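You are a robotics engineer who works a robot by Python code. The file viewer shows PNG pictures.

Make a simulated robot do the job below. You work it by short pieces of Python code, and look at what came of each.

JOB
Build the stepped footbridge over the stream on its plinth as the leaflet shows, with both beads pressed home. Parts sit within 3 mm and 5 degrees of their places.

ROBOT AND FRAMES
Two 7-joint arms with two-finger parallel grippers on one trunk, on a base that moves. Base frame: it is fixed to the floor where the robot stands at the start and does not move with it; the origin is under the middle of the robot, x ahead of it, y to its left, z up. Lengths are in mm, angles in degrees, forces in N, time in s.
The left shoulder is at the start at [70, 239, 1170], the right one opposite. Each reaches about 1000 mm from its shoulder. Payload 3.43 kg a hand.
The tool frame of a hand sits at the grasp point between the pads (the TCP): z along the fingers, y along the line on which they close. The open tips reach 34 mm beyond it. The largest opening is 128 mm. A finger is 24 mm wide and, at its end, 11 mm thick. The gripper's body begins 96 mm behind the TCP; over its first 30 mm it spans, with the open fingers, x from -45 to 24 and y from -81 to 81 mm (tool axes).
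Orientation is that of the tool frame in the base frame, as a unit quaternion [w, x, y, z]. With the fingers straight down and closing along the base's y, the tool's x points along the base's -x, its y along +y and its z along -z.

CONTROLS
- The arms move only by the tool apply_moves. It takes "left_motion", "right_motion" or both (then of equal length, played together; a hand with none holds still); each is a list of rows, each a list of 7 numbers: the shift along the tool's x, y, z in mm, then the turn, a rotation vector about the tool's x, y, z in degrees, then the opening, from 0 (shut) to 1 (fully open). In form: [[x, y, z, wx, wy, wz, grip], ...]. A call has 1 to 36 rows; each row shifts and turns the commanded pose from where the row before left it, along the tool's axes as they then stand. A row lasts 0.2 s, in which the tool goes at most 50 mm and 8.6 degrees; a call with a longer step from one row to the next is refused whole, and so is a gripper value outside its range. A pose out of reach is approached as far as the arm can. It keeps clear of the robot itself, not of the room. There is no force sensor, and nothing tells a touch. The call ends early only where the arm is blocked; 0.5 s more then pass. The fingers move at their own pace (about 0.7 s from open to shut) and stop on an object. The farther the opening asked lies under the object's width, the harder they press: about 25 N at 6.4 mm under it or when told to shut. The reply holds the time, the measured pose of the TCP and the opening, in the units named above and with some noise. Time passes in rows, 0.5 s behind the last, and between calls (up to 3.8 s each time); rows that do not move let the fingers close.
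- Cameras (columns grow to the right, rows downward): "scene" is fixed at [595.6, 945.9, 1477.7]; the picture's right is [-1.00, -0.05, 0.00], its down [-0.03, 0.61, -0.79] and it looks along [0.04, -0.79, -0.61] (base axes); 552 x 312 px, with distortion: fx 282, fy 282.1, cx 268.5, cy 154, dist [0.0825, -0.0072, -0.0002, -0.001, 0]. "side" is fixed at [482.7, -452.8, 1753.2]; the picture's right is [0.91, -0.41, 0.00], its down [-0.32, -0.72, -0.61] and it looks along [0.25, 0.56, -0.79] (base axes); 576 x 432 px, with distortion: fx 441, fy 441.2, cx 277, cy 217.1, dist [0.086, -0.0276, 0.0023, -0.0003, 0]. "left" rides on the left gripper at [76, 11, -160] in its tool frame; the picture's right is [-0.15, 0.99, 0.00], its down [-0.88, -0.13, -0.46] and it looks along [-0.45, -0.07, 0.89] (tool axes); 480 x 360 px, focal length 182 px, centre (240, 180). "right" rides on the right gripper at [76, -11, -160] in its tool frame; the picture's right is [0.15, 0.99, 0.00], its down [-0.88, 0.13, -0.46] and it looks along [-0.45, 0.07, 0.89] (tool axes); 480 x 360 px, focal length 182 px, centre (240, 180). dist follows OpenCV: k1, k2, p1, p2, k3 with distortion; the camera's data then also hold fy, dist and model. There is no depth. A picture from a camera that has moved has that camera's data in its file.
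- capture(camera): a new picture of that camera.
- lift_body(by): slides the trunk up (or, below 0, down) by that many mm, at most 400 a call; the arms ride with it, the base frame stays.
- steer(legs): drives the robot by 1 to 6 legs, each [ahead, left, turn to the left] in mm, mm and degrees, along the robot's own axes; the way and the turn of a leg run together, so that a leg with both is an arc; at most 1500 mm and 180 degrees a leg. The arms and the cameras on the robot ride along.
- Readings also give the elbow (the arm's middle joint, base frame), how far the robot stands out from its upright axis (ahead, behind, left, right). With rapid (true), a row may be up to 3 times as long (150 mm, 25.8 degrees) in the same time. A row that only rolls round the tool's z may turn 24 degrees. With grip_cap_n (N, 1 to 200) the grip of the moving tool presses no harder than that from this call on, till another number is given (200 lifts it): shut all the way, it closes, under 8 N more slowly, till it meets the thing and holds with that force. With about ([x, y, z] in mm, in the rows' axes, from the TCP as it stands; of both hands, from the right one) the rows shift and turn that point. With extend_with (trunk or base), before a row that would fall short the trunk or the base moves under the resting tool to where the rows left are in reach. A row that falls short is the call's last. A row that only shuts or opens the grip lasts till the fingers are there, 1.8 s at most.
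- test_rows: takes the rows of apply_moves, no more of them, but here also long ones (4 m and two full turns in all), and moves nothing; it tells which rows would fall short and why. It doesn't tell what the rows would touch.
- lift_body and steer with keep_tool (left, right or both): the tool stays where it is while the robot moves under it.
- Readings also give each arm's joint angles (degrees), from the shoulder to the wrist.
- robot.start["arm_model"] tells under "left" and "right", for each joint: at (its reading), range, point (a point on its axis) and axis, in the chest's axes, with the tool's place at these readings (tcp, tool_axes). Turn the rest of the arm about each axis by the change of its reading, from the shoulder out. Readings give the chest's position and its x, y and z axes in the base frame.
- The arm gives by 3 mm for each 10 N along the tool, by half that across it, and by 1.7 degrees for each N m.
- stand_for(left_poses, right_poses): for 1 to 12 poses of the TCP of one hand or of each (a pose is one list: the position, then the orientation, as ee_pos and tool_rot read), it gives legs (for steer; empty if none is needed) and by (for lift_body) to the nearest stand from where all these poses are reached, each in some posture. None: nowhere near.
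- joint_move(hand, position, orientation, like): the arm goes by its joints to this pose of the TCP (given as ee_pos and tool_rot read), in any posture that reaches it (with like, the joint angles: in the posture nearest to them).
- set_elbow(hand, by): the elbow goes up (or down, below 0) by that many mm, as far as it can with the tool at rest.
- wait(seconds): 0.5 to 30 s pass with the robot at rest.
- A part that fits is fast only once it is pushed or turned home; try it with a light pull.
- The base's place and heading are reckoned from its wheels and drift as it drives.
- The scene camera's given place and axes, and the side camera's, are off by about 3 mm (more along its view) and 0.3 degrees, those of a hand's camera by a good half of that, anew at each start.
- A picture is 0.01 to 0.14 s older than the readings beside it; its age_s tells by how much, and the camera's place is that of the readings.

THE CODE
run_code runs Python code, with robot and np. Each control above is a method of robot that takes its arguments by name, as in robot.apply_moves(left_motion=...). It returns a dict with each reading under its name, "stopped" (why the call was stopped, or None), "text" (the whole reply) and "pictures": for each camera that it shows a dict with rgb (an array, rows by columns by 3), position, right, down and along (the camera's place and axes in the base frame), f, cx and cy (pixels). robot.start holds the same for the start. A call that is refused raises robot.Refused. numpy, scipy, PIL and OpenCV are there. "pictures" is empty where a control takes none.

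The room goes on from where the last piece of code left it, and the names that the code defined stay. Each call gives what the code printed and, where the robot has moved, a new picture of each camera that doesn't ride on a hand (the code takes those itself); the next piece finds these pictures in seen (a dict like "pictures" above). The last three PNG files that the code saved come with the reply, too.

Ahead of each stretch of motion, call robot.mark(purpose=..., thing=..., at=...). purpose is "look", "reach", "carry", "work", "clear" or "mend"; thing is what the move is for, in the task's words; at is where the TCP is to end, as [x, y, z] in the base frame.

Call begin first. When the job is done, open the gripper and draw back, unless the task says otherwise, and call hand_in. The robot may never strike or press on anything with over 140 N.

Request:
begin()

```text
The code runs in /workdir/runs/start0.
time_s: 0.0
left_ee_pos: [490.6, 433.1, 1087.9]
left_tool_rot: [0.0, -0.001, 1.0, -0.001]
left_width: 128.3
left_joint angles: [-22.6, 123.5, 24.4, 112.8, 117.9, -76.8, 33.3]
left_elbow: [191.6, 587.5, 1387.3]
right_ee_pos: [441.1, 28.9, 1099.5]
right_tool_rot: [-0.001, 0.0, 1.0, -0.001]
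right_width: 128.3
right_joint angles: [96.6, 10.7, -69.4, 112.9, -75.1, 107.3, -74.4]
right_elbow: [490.6, -289.4, 1228.9]
trunk travel left (down, up): [-650.0, 290.0]
robot x, y, heading: [4.0, 1.4, -0.1]
stands out: [568.0, 299.0, 679.0, 362.0]
chest position: [4.4, 1.4, 1169.4]
chest axes: [[1.0, 0.0, -0.0036], [0.0, 1.0, -0.0017], [0.0036, 0.0017, 1.0]]
at 0 s; pictures: scene, side
```

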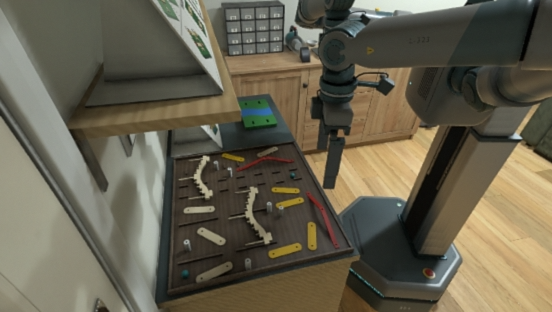

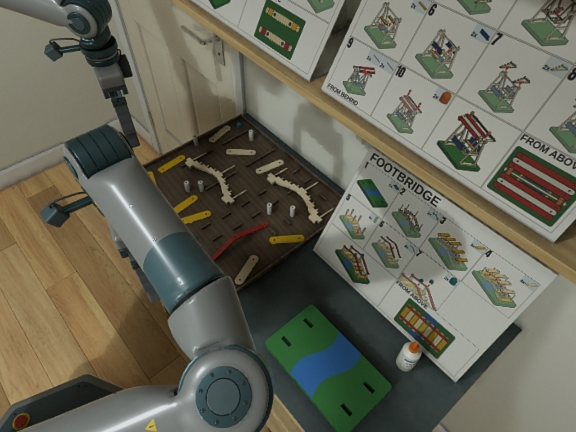

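```python
from PIL import Image
import cv2, os
print(os.getcwd())
print(robot.start.keys())
print(robot.start['text'])
print(robot.start['arm_model'])
def save(p,name,scale=1,crop=None):
    im=p['rgb'] if isinstance(p,dict) else p
    im=np.asarray(im)
    if crop: im=im[crop[1]:crop[3],crop[0]:crop[2]]
    im=cv2.resize(im,None,fx=scale,fy=scale,interpolation=cv2.INTER_CUBIC)
    Image.fromarray(im).save(name)
P={}
for c in ['left','right','side','scene']:
    r=robot.capture(camera=c)
    P[c]=r['pictures'][c]
    print(c,{k:v for k,v in P[c].items() if k!='rgb'})
save(P['left'],'l.png',2);save(P['right'],'r.png',2);save(P['side'],'s.png',5,(300,130,570,390))
```

```text
/workdir/runs/start0
dict_keys(['stopped', 'text', 'time_s', 'left_ee_pos', 'left_tool_rot', 'left_width', 'left_joint angles', 'left_elbow', 'right_ee_pos', 'right_tool_rot', 'right_width', 'right_joint angles', 'right_elbow', 'trunk travel left (down, up)', 'robot x, y, heading', 'stands out', 'chest position', 'chest axes', 'pictures', 'arm_model'])
time_s: 0.0
left_ee_pos: [490.6, 433.1, 1087.9]
left_tool_rot: [0.0, -0.001, 1.0, -0.001]
left_width: 128.3
left_joint angles: [-22.6, 123.5, 24.4, 112.8, 117.9, -76.8, 33.3]
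left_elbow: [191.6, 587.5, 1387.3]
right_ee_pos: [441.1, 28.9, 1099.5]
right_tool_rot: [-0.001, 0.0, 1.0, -0.001]
right_width: 128.3
right_joint angles: [96.6, 10.7, -69.4, 112.9, -75.1, 107.3, -74.4]
right_elbow: [490.6, -289.4, 1228.9]
trunk travel left (down, up): [-650.0, 290.0]
robot x, y, heading: [4.0, 1.4, -0.1]
stands out: [568.0, 299.0, 679.0, 362.0]
chest position: [4.4, 1.4, 1169.4]
chest axes: [[1.0, 0.0, -0.0036], [0.0, 1.0, -0.0017], [0.0036, 0.0017, 1.0]]
{'left': {'at': [-22.6, 123.54, 24.45, 112.79, 117.92, -76.79, 33.31], 'range': [[-66.0, 170.0], [-23.0, 147.0], [-147.0, 147.0], [2.0, 144.0], [-164.0, 164.0], [-115.0, 115.0], [-172.0, 172.0]], 'point': [[65.8, 161.3, 0.9], [65.8, 237.5, 1.0], [92.9, 344.5, 66.8], [187.7, 586.7, 219.5], [294.2, 551.4, 210.4], [480.9, 429.4, 159.1], [481.3, 429.5, 104.1]], 'axis': [[0.0, -1.0, -0.0017], [0.9246, 0.0006, -0.3809], [-0.2105, -0.8326, -0.5123], [0.0936, 0.5044, -0.8584], [-0.8156, 0.5333, 0.2244], [-0.5483, -0.8363, -0.0057], [-0.0067, -0.0024, 1.0]], 'slides': [False, False, False, False, False, False, False], 'tcp': [482.5, 430.0, -76.9], 'tool_axes': [[-1.0, -0.001, -0.0067], [-0.001, 1.0, 0.0024], [0.0067, 0.0024, -1.0]]}, 'right': {'at': [96.57, 10.74, -69.39, 112.93, -75.12, 107.26, -74.38], 'range': [[-66.0, 170.0], [-23.0, 147.0], [-147.0, 147.0], [2.0, 144.0], [-164.0, 164.0], [-115.0, 115.0], [-172.0, 172.0]], 'point': [[65.8, -165.3, 0.3], [65.8, -241.4, 0.2], [191.2, -265.4, 15.1], [488.1, -291.3, 61.9], [491.2, -186.3, 102.1], [431.9, 24.1, 170.1], [432.2, 24.2, 115.1]], 'axis': [[0.0, -1.0, -0.0017], [0.118, 0.0017, -0.993], [0.9756, -0.1865, 0.1156], [-0.1756, -0.3474, 0.9211], [-0.2589, 0.919, 0.2973], [-0.963, -0.2693, -0.0063], [0.0059, 0.0023, -1.0]], 'slides': [False, False, False, False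, False, False, False], 'tcp': [433.3, 24.6, -65.9], 'tool_axes': [[-1.0, 0.0, -0.0059], [0.0, 1.0, 0.0023], [0.0059, 0.0023, -1.0]]}}
left {'position': array([ 414. ,  445.1, 1247.6]), 'right': array([ 0.1457,  0.9894, -0.0019]), 'down': array([ 0.881 , -0.1289,  0.4553]), 'along': array([ 0.4502, -0.068 , -0.8904]), 'f': 182.5, 'cx': 240.0, 'cy': 180.0, 'age_s': 0.024}
right {'position': array([ 366.6,   17. , 1260.3]), 'right': array([-0.1465,  0.9892, -0.0014]), 'down': array([0.8814, 0.1312, 0.4538]), 'along': array([ 0.449 ,  0.0653, -0.8912]), 'f': 182.5, 'cx': 240.0, 'cy': 180.0, 'age_s': 0.025}
side {'position': array([ 482.7, -452.8, 1753.2]), 'right': array([ 0.9137, -0.4063,  0.    ]), 'down': array([-0.321 , -0.7219, -0.6131]), 'along': array([ 0.2491,  0.5602, -0.79  ]), 'f': 441.0, 'cx': 277.0, 'cy': 217.1, 'fy': 441.2, 'dist': array([ 0.086 , -0.0276,  0.0023, -0.0003,  0.    ]), 'model': 'radial', 'age_s': 0.093}
scene {'position': array([ 595.6,  945.9, 1477.7]), 'right': array([-0.9989, -0.0478,  0.    ]), 'down': array([-0.0291,  0.6077, -0.7936]), 'along': array([ 0.0379, -0.7927, -0.6084]), 'f': 282.0, 'cx': 268.5, 'cy': 154.0, 'fy': 282.1, 'dist': array([ 0.0825, -0.0072, -0.0002, -0.001 ,  0.    ]), 'model': 'radial', 'age_s': 0.078}
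at 0 s; pictures: l.png, r.png, s.png
```

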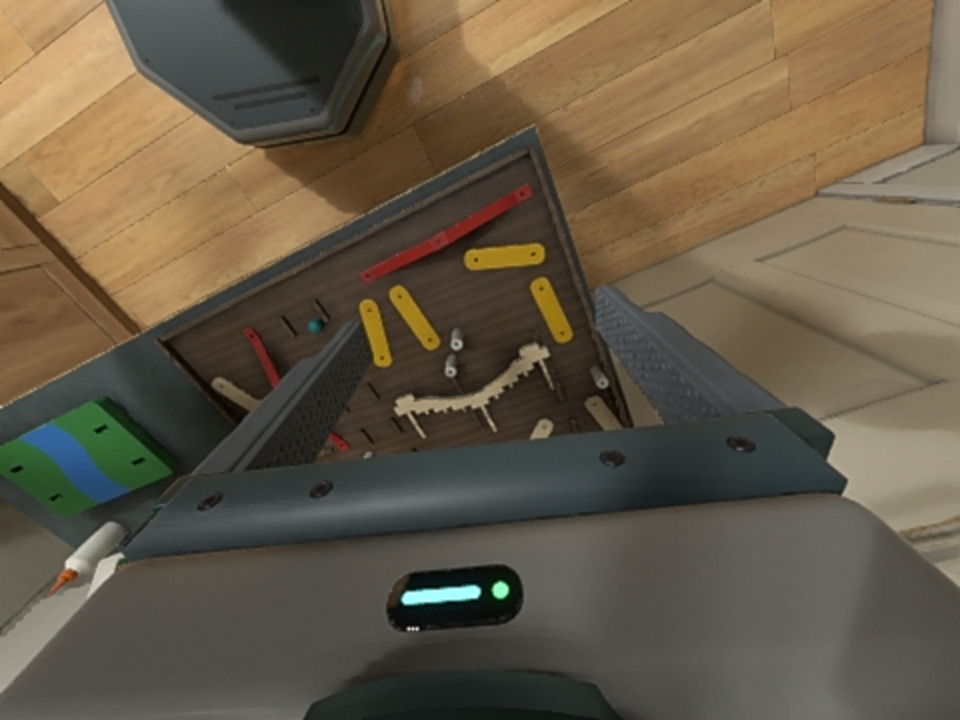

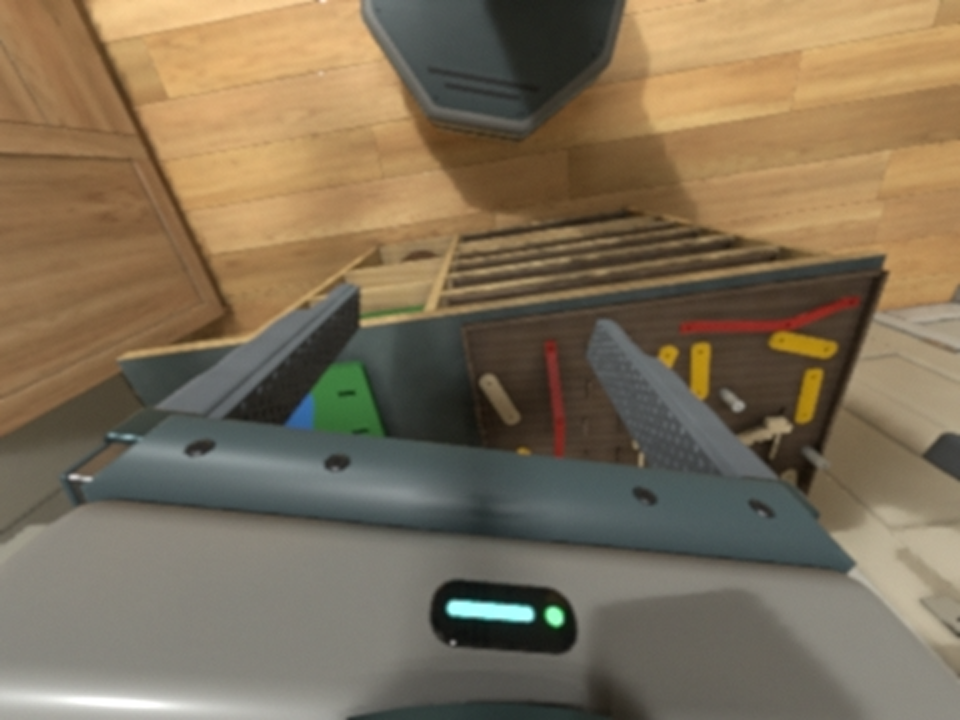

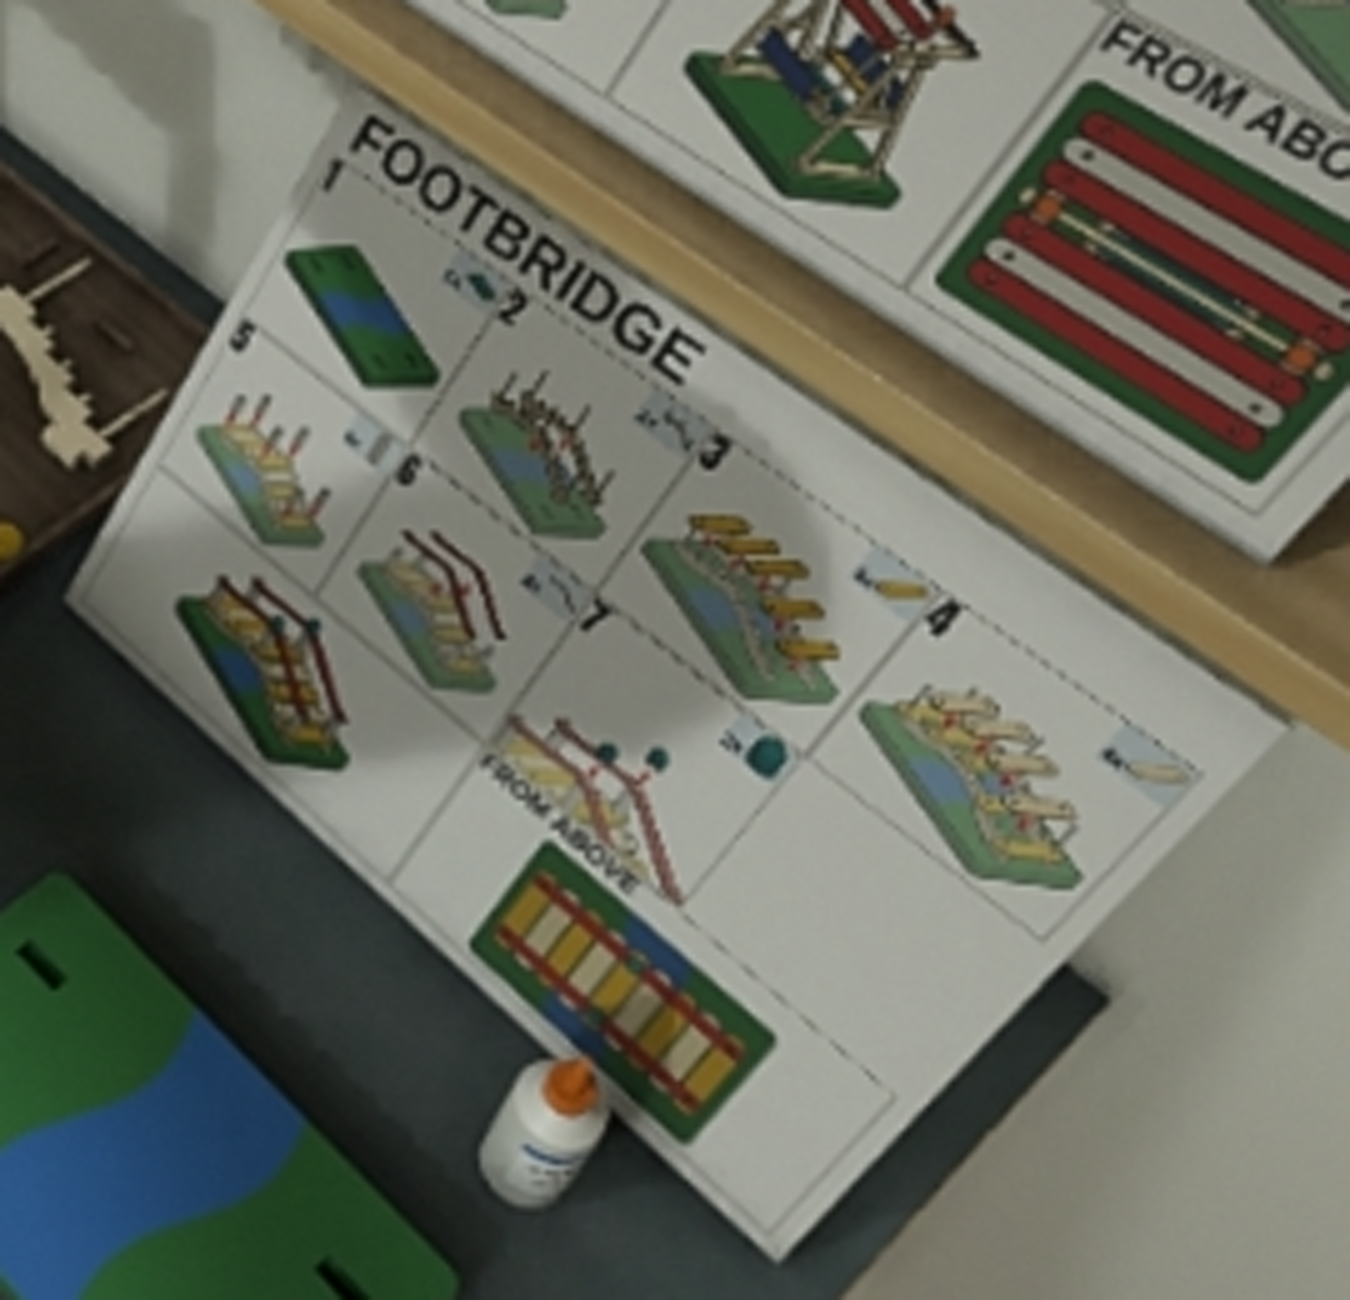

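```python
def avg(cam,n=8):
    ps=[robot.capture(camera=cam)['pictures'][cam] for i in range(n)]
    p=dict(ps[-1]); p['rgb']=np.mean([q['rgb'].astype(float) for q in ps],0)
    p['f32']=p['rgb'].astype(np.float32); p['rgb']=np.clip(p['rgb']+.5,0,255).astype(np.uint8)
    for k in ['position','right','down','along']: p[k]=np.mean([q[k] for q in ps],0)
    return p
S0=avg('side',10);C0=avg('scene',10)
def gam(im,g=0.7): return (255*(im/255.)**g).astype(np.uint8)
save(gam(S0['rgb']),'s.png',6,(130,100,340,300));save(gam(C0['rgb']),'c.png',6,(150,85,370,310))
print(robot.capture(camera='side')['time_s'])
```

```text
Traceback (most recent call last):
  File "code2", line 11, in <module>
    print(robot.capture(camera='side')['time_s'])
          ~~~~~~~~~~~~~~~~~~~~~~~~~~~~^^^^^^^^^^
KeyError: 'time_s'
at 0 s; pictures: s.png, c.png
```

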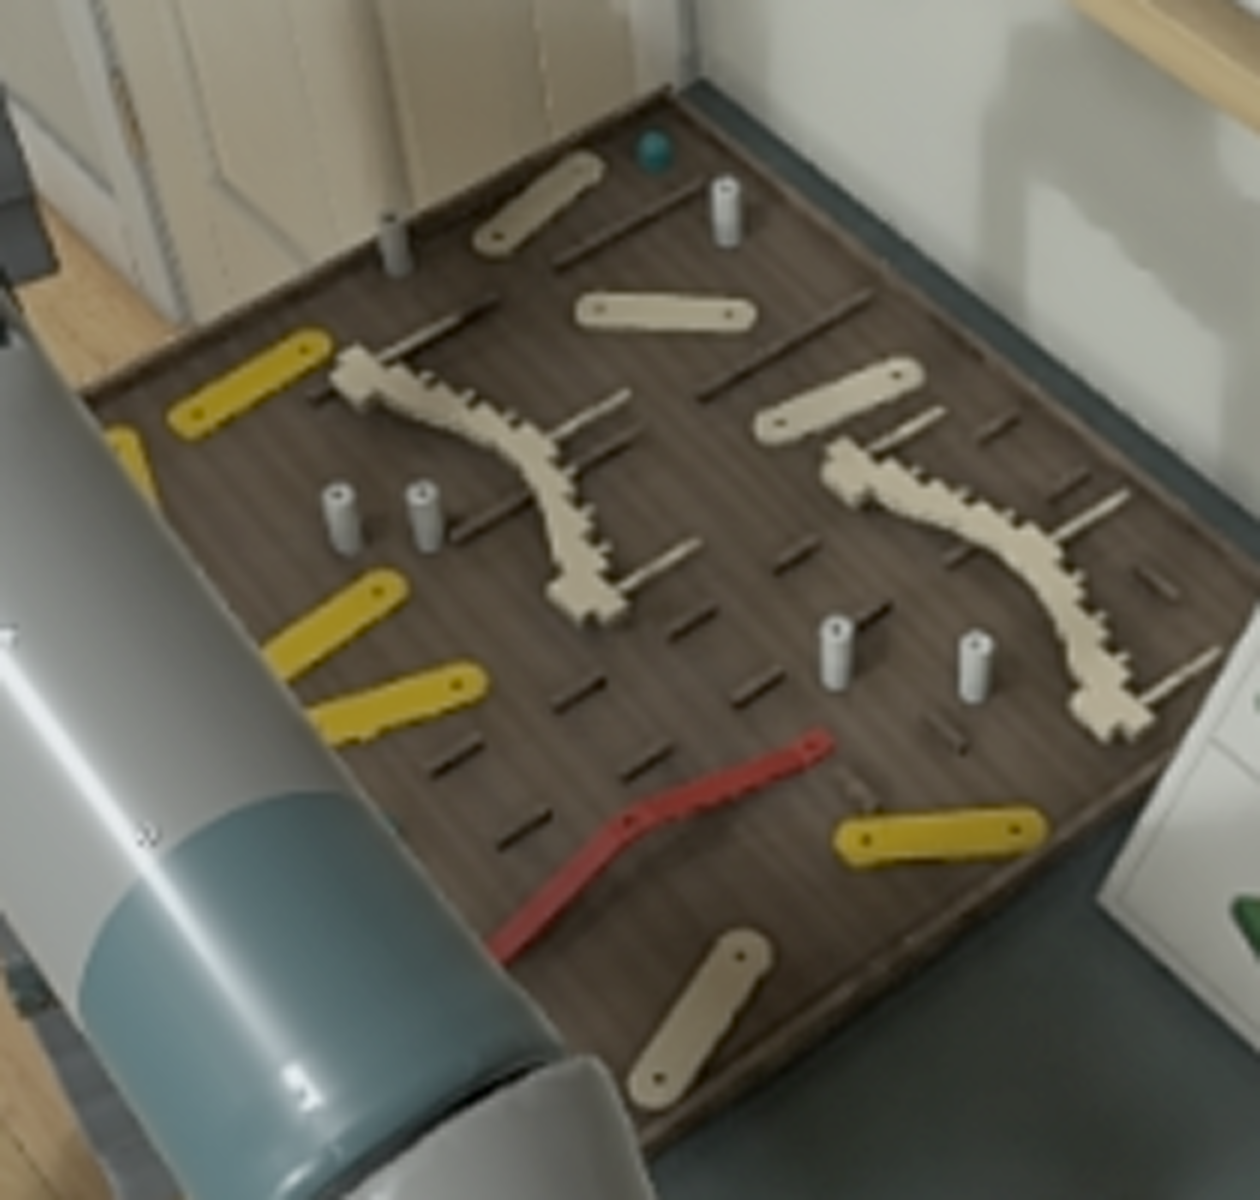

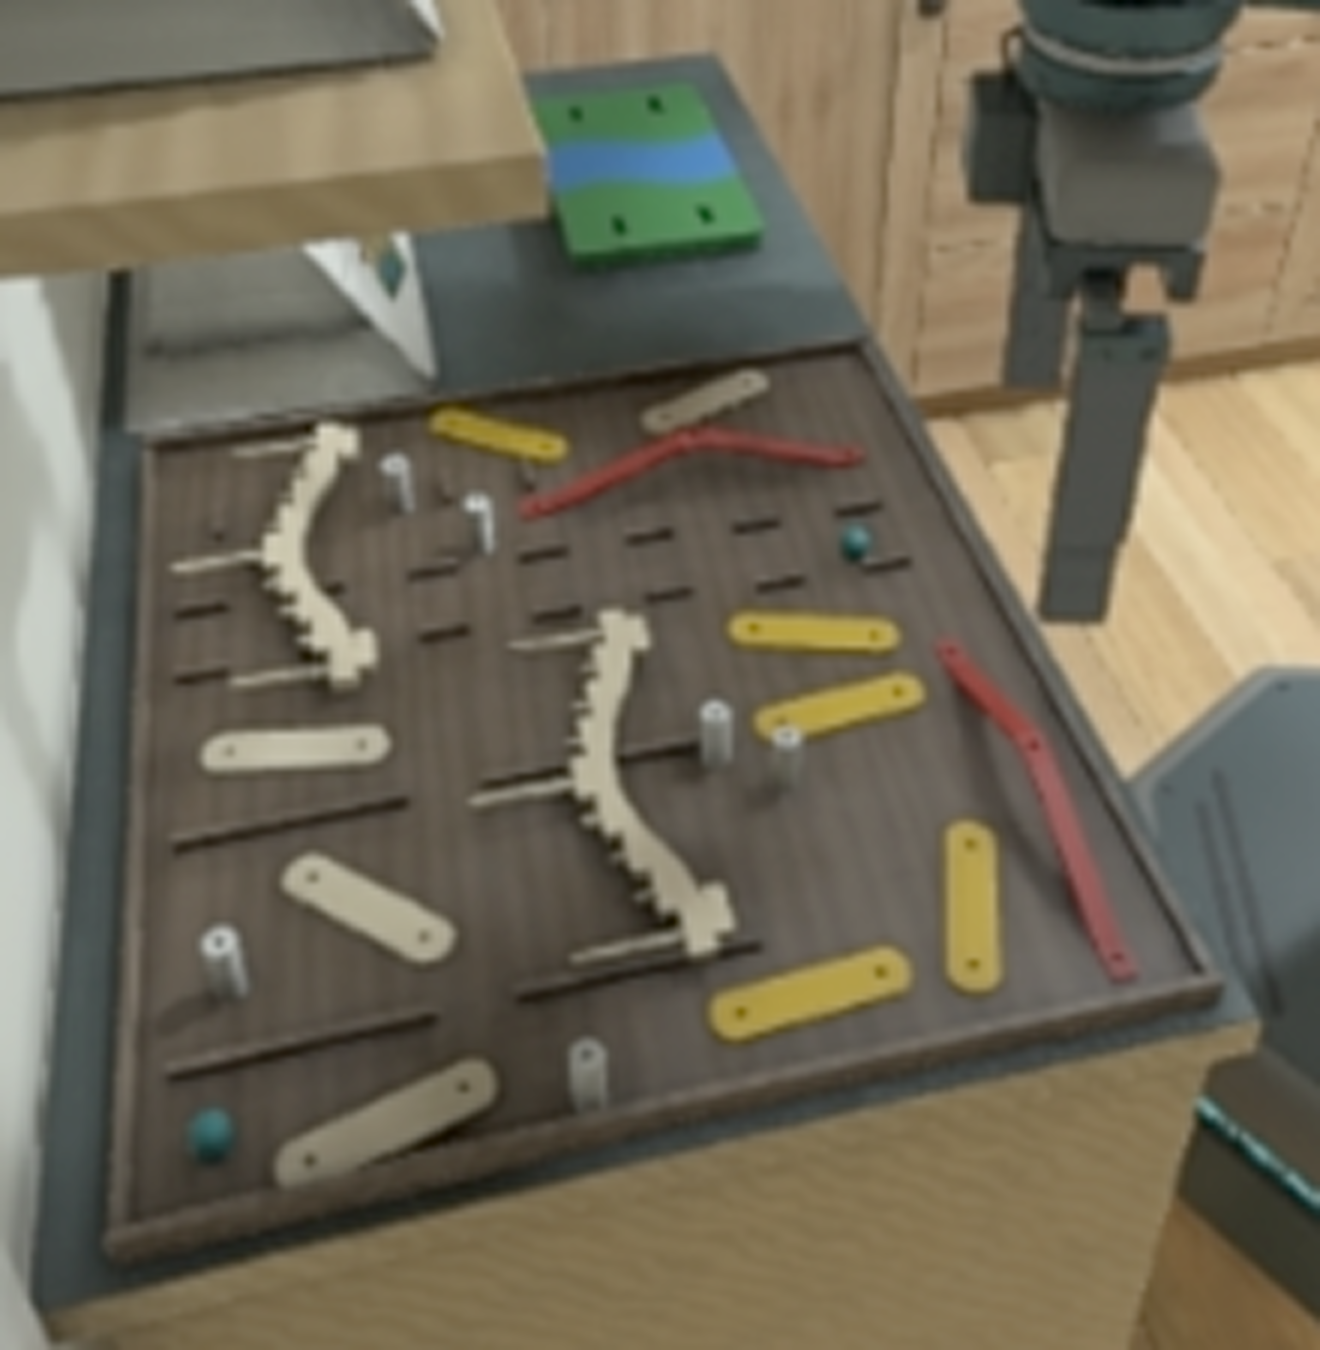

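```python
from scipy.spatial.transform import Rotation as Rot
from scipy.optimize import least_squares
np.set_printoptions(precision=2,suppress=True,linewidth=160)
def Kof(p): return np.array([[p['f'],0,p['cx']],[0,p.get('fy',p['f']),p['cy']],[0,0,1.]])
def Rc(p):
    M=np.array([p['right'],p['down'],p['along']],float); u,s,vt=np.linalg.svd(M); return u@vt
def proj(p,X):
    X=np.asarray(X,float); sh=X.shape[:-1]; X=X.reshape(-1,3)
    c=(X-p['position'])@Rc(p).T
    x=c[:,0]/c[:,2];y=c[:,1]/c[:,2]
    if p.get('dist') is not None:
        k1,k2,p1,p2,k3=p['dist']; r2=x*x+y*y; g=1+k1*r2+k2*r2*r2+k3*r2**3
        x,y=x*g+2*p1*x*y+p2*(r2+2*x*x), y*g+p1*(r2+2*y*y)+2*p2*x*y
    return np.stack([p['f']*x+p['cx'],p.get('fy',p['f'])*y+p['cy']],-1).reshape(sh+(2,))
def ray(p,uv):
    uv=np.asarray(uv,float).reshape(-1,1,2)
    d=p.get('dist'); 
    n=cv2.undistortPoints(uv,Kof(p),np.asarray(d,float) if d is not None else None).reshape(-1,2)
    v=np.c_[n,np.ones(len(n))]@Rc(p); v/=np.linalg.norm(v,axis=1)[:,None]
    return v if len(v)>1 else v[0]
def onz(p,uv,z):
    v=ray(p,uv); t=(z-p['position'][2])/v[...,2]
    return p['position']+v*np.asarray(t)[...,None]
def tri(obs):
    A=np.zeros((3,3));b=np.zeros(3)
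    for p,uv in obs:
        v=ray(p,uv);M=np.eye(3)-np.outer(v,v);A+=M;b+=M@p['position']
    X=np.linalg.solve(A,b)
    return X,[np.round(proj(p,X)-uv,2) for p,uv in obs]
def un(u,v,crop,s): return np.array([crop[0]+(u+.5)/s-.5,crop[1]+(v+.5)/s-.5])
us=lambda u,v:un(u,v,(130,100),6); uc=lambda u,v:un(u,v,(150,85),6)
pairs={'bead1':((653,151),(210,1133)),'sl1':((726,187),(219,941)),'sl2':((389,219),(587,1054)),'sl3':((422,493),(714,712)),'sl4':((338,494),(787,738)),
'sl5':((836,629),(477,501)),'sl6':((975,643),(396,463)),
'c1a':((599,308),(424,936)),'c1b':((728,314),(313,877)),'c2a':((779,424),(364,744)),'c2b':((897,375),(229,751)),
'y1a':((197,414),(881,971)),'y1b':((304,351),(741,1013)),'y5a':((866,839),(546,446)),'y5b':((1015,829),(452,421)),
'c4a':((740,956),(665,414)),'c4b':((658,1079),(748,384)),'railmid':((628,820),(692,439)),'railend':((815,745),(534,508)),
'pinA':((630,393),(470,801)),'pinB':((699,543),(511,646)),'pinC':((1129,493),(173,568)),'pinD':((943,411),(231,683)),
'traycorner':((670,88),(108,1243))}
for k,(a,b) in pairs.items(): print(k,*tri([(S0,us(*a)),(C0,uc(*b))]))
save(gam(S0['rgb']),'s.png',7,(250,290,430,432))
```

```text
bead1 [812.15 584.13 833.62] [array([ 0.27, -0.16]), array([0.41, 0.09])]
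sl1 [825.69 514.62 859.32] [array([-0.01,  0.  ]), array([-0.01, -0.  ])]
sl2 [664.4  560.44 858.74] [array([ 0.06, -0.02]), array([0.08, 0.01])]
sl3 [622.25 377.56 859.87] [array([ 0.09, -0.03]), array([0.09, 0.01])]
sl4 [586.94 392.34 859.81] [array([-0.08,  0.02]), array([-0.07, -0.01])]
sl5 [762.3 226.9 861.1] [array([ 0.19, -0.1 ]), array([0.16, 0.04])]
sl6 [814.31 195.23 860.93] [array([ 0.14, -0.08]), array([0.12, 0.04])]
c1a [746.1  488.69 830.1 ] [array([ 0.16, -0.08]), array([0.2 , 0.04])]
c1b [803.18 459.01 829.85] [array([ 0.1 , -0.06]), array([0.13, 0.03])]
c2a [797.24 378.93 829.93] [array([ 0.07, -0.04]), array([0.08, 0.02])]
c2b [862.65 385.99 829.97] [array([ 0.09, -0.06]), array([0.1 , 0.03])]
y1a [543.97 497.27 830.26] [array([-0.15,  0.03]), array([-0.16, -0.02])]
y1b [603.72 519.74 828.62] [array([ 0.12, -0.03]), array([0.14, 0.02])]
y5a [737.03 138.4  831.38] [array([ 0.01, -0.  ]), array([0.01, 0.  ])]
y5b [797.67 117.23 831.9 ] [array([ 0.28, -0.16]), array([0.21, 0.06])]
c4a [666.13 104.96 833.1 ] [array([ 0.06, -0.03]), array([0.04, 0.01])]
c4b [615.36  66.75 830.18] [array([ 0., -0.]), array([0., 0.])]
railmid [644.13 167.06 862.58] [array([ 0.52, -0.21]), array([0.39, 0.07])]
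railend [737.2  194.45 829.39] [array([-0.03,  0.02]), array([-0.03, -0.01])]
pinA [736.77 419.36 838.29] [array([ 0.07, -0.03]), array([0.07, 0.02])]
pinB [731.97 316.54 838.52] [array([ 0.13, -0.06]), array([0.12, 0.03])]
pinC [926.44 264.16 838.18] [array([ 0.04, -0.03]), array([0.04, 0.01])]
pinD [870.38 348.16 837.76] [array([ 0.27, -0.17]), array([0.29, 0.09])]
traycorner [837.93 627.4  833.73] [array([ 0.1 , -0.06]), array([0.16, 0.03])]
at 0 s; pictures: s.png
```

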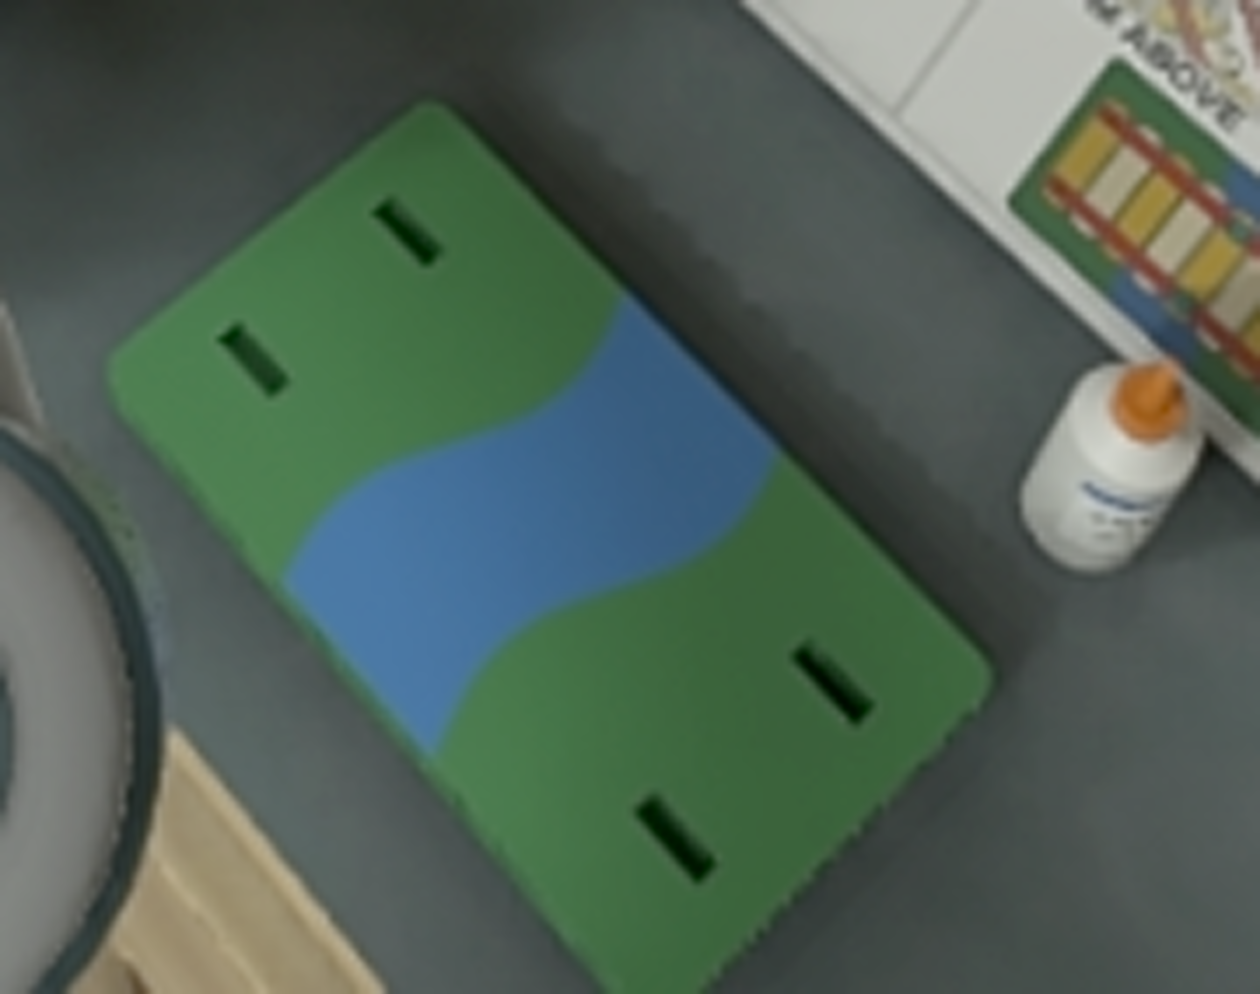

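```python
us2=lambda u,v:un(u,v,(250,290),7)
pairs={'slotFL':((408,232),(619,225)),'slotNL':((254,360),(705,214)),'slotFR':((833,683),(575,113)),'slotNR':((676,838),(655,104))}
SL={}
for k,(a,b) in pairs.items():
    X,e=tri([(S0,us2(*a)),(C0,uc(*b))]);SL[k]=X;print(k,X,e)
def ortho(p,z,x0,x1,y0,y1,s=2,grid=50,g=0.7):
    # picture: up=+x, left=+y
    xs=x1-(np.arange(int((x1-x0)*s))+.5)/s; ys=y1-(np.arange(int((y1-y0)*s))+.5)/s
    X,Y=np.meshgrid(xs,ys,indexing='ij')
    uv=proj(p,np.stack([X,Y,np.full_like(X,z)],-1)).astype(np.float32)
    im=cv2.remap(np.asarray(p['rgb']),uv[...,0],uv[...,1],cv2.INTER_CUBIC)
    im=gam(im,g).copy()
    if grid:
        for x in np.arange(np.ceil(x0/grid)*grid,x1,grid):
            r=int((x1-x)*s); im[r:r+1,::4]=(0,255,255); cv2.putText(im,'%d'%x,(2,r-2),0,.45,(0,255,255),1)
        for y in np.arange(np.ceil(y0/grid)*grid,y1,grid):
            c=int((y1-y)*s); im[::4,c:c+1]=(0,255,255); cv2.putText(im,'%d'%y,(c+2,12),0,.45,(0,255,255),1)
    return im
save(ortho(S0,831,400,1100,-400,680,1.5),'a.png');save(ortho(C0,831,400,1000,0,680,2),'b.png')
# leaflet
ul=lambda u,v:un(u,v,(300,130),5)
src=np.array([ul(345,95),ul(1293,730),ul(780,1262),ul(67,598)],np.float32)
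H=cv2.getPerspectiveTransform(src,np.array([[0,0],[1500,0],[1500,1100],[0,1100]],np.float32))
save(gam(cv2.warpPerspective(S0['rgb'],H,(1500,1100),flags=cv2.INTER_LANCZOS4),.8),'c.png')
```

```text
slotFL [ 713.14 -102.69  844.03] [array([ 0.33, -0.16]), array([0.18, 0.05])]
slotNL [ 651.93 -120.67  844.33] [array([ 0.38, -0.17]), array([0.2 , 0.04])]
slotFR [ 763.39 -271.53  844.34] [array([ 0.55, -0.3 ]), array([0.25, 0.08])]
slotNR [ 701.37 -289.45  845.03] [array([ 0.24, -0.12]), array([0.1 , 0.03])]
at 0 s; pictures: a.png, b.png, c.png
```

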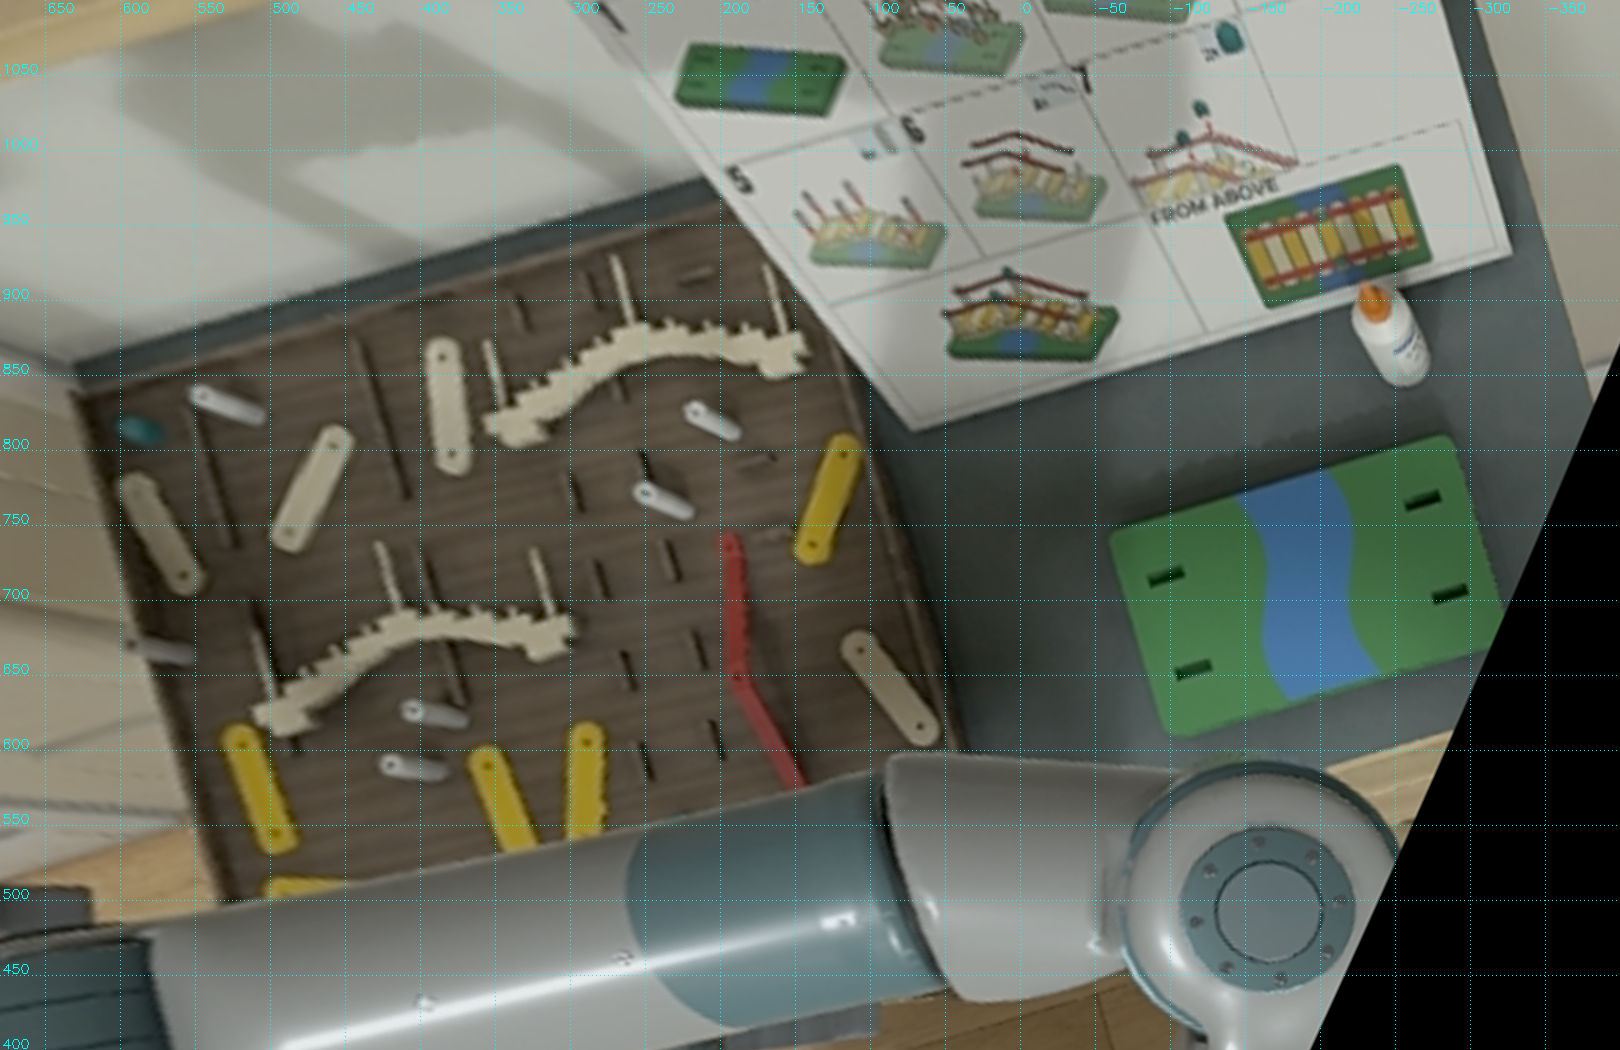

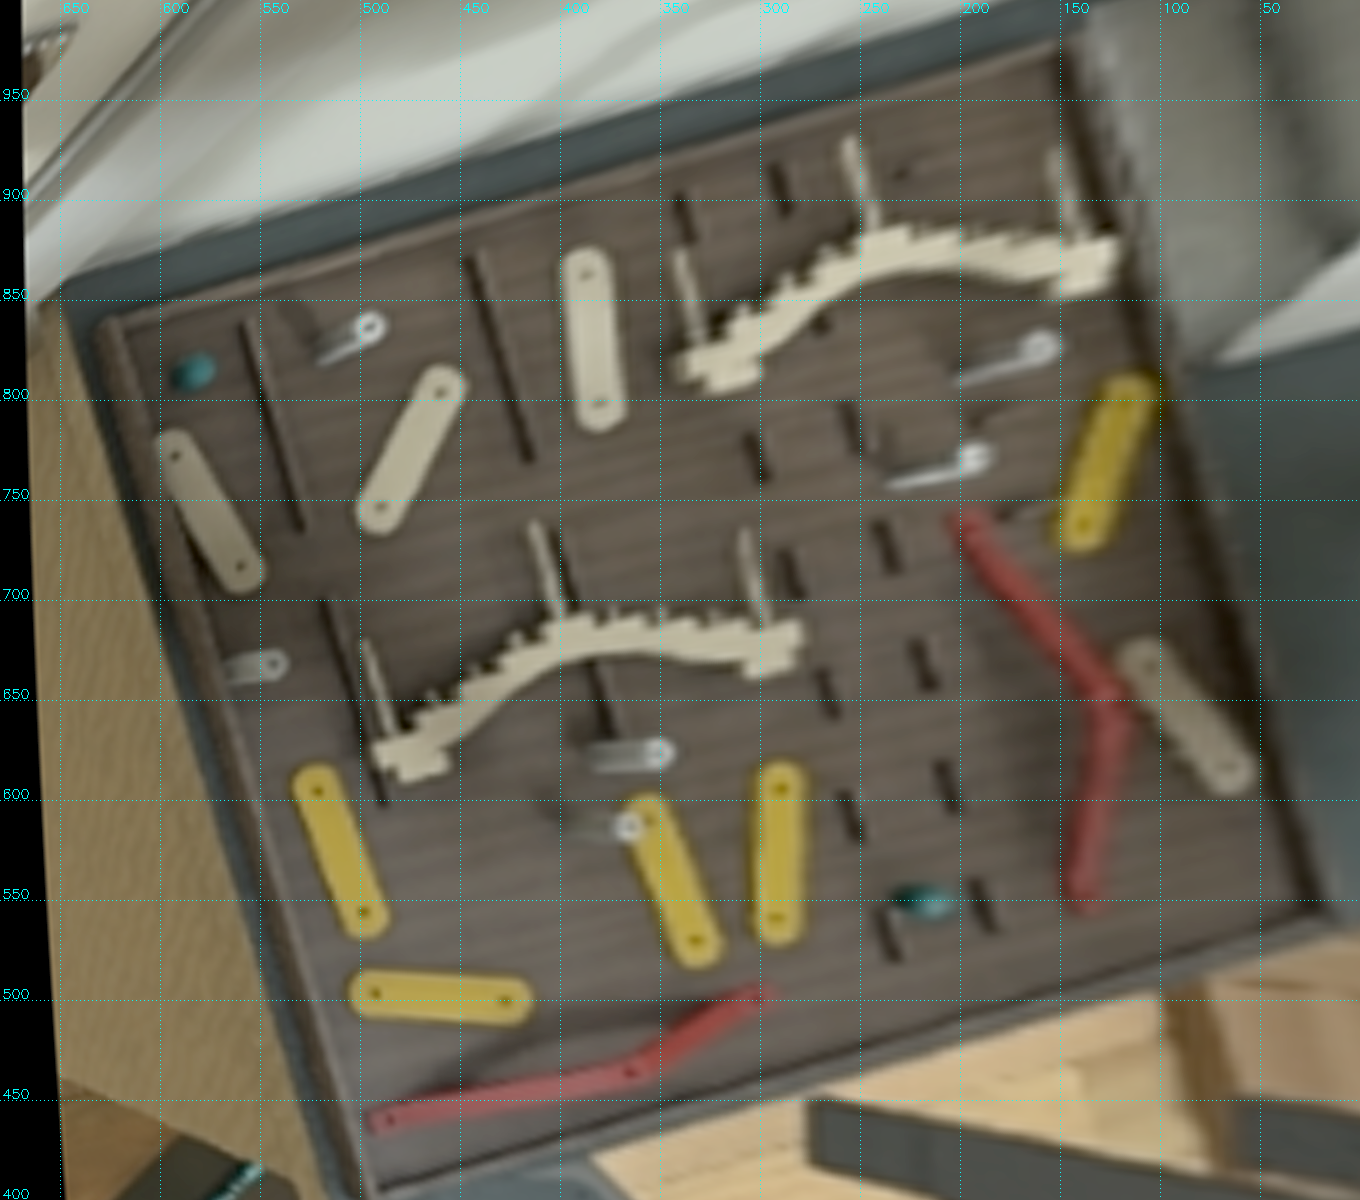

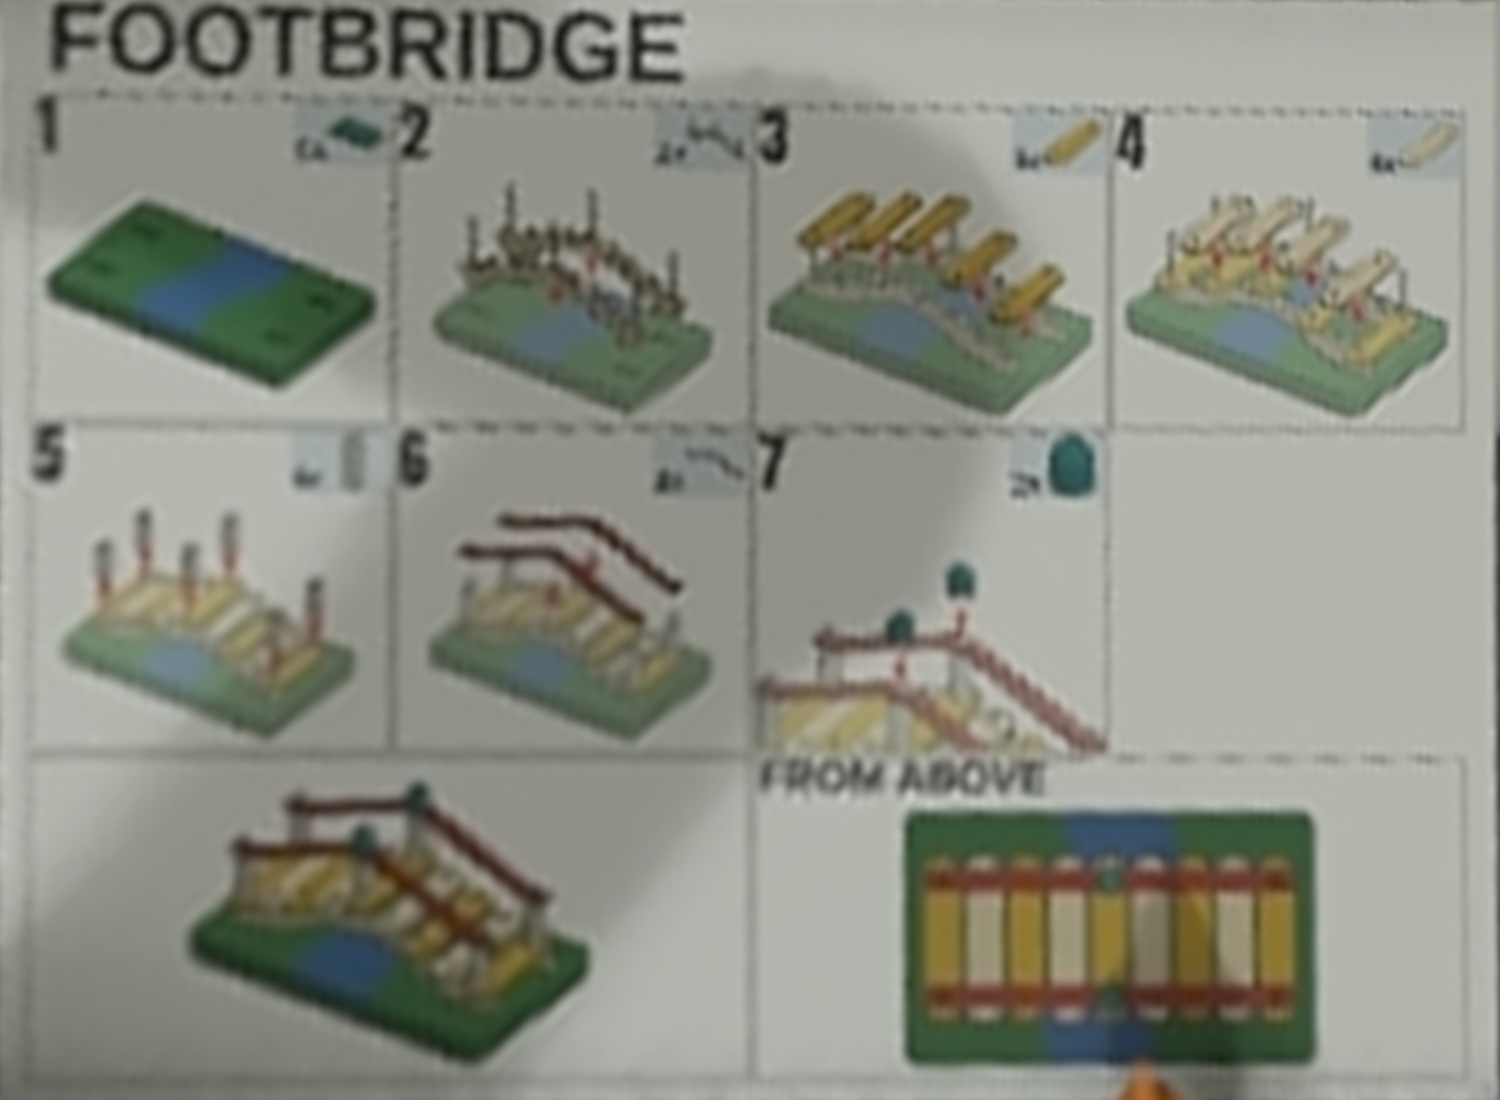

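```python
save(gam(C0['rgb']),'a.png',3); save(gam(S0['rgb']),'b.png',2.5)
L0=avg('left',8);R0=avg('right',8)
save(gam(L0['rgb'],.8),'c.png',7,(160,85,330,240))
import inspect
print([m for m in dir(robot) if not m.startswith('_')])
```

```text
['Refused', 'start']
at 0 s; pictures: a.png, b.png, c.png
```

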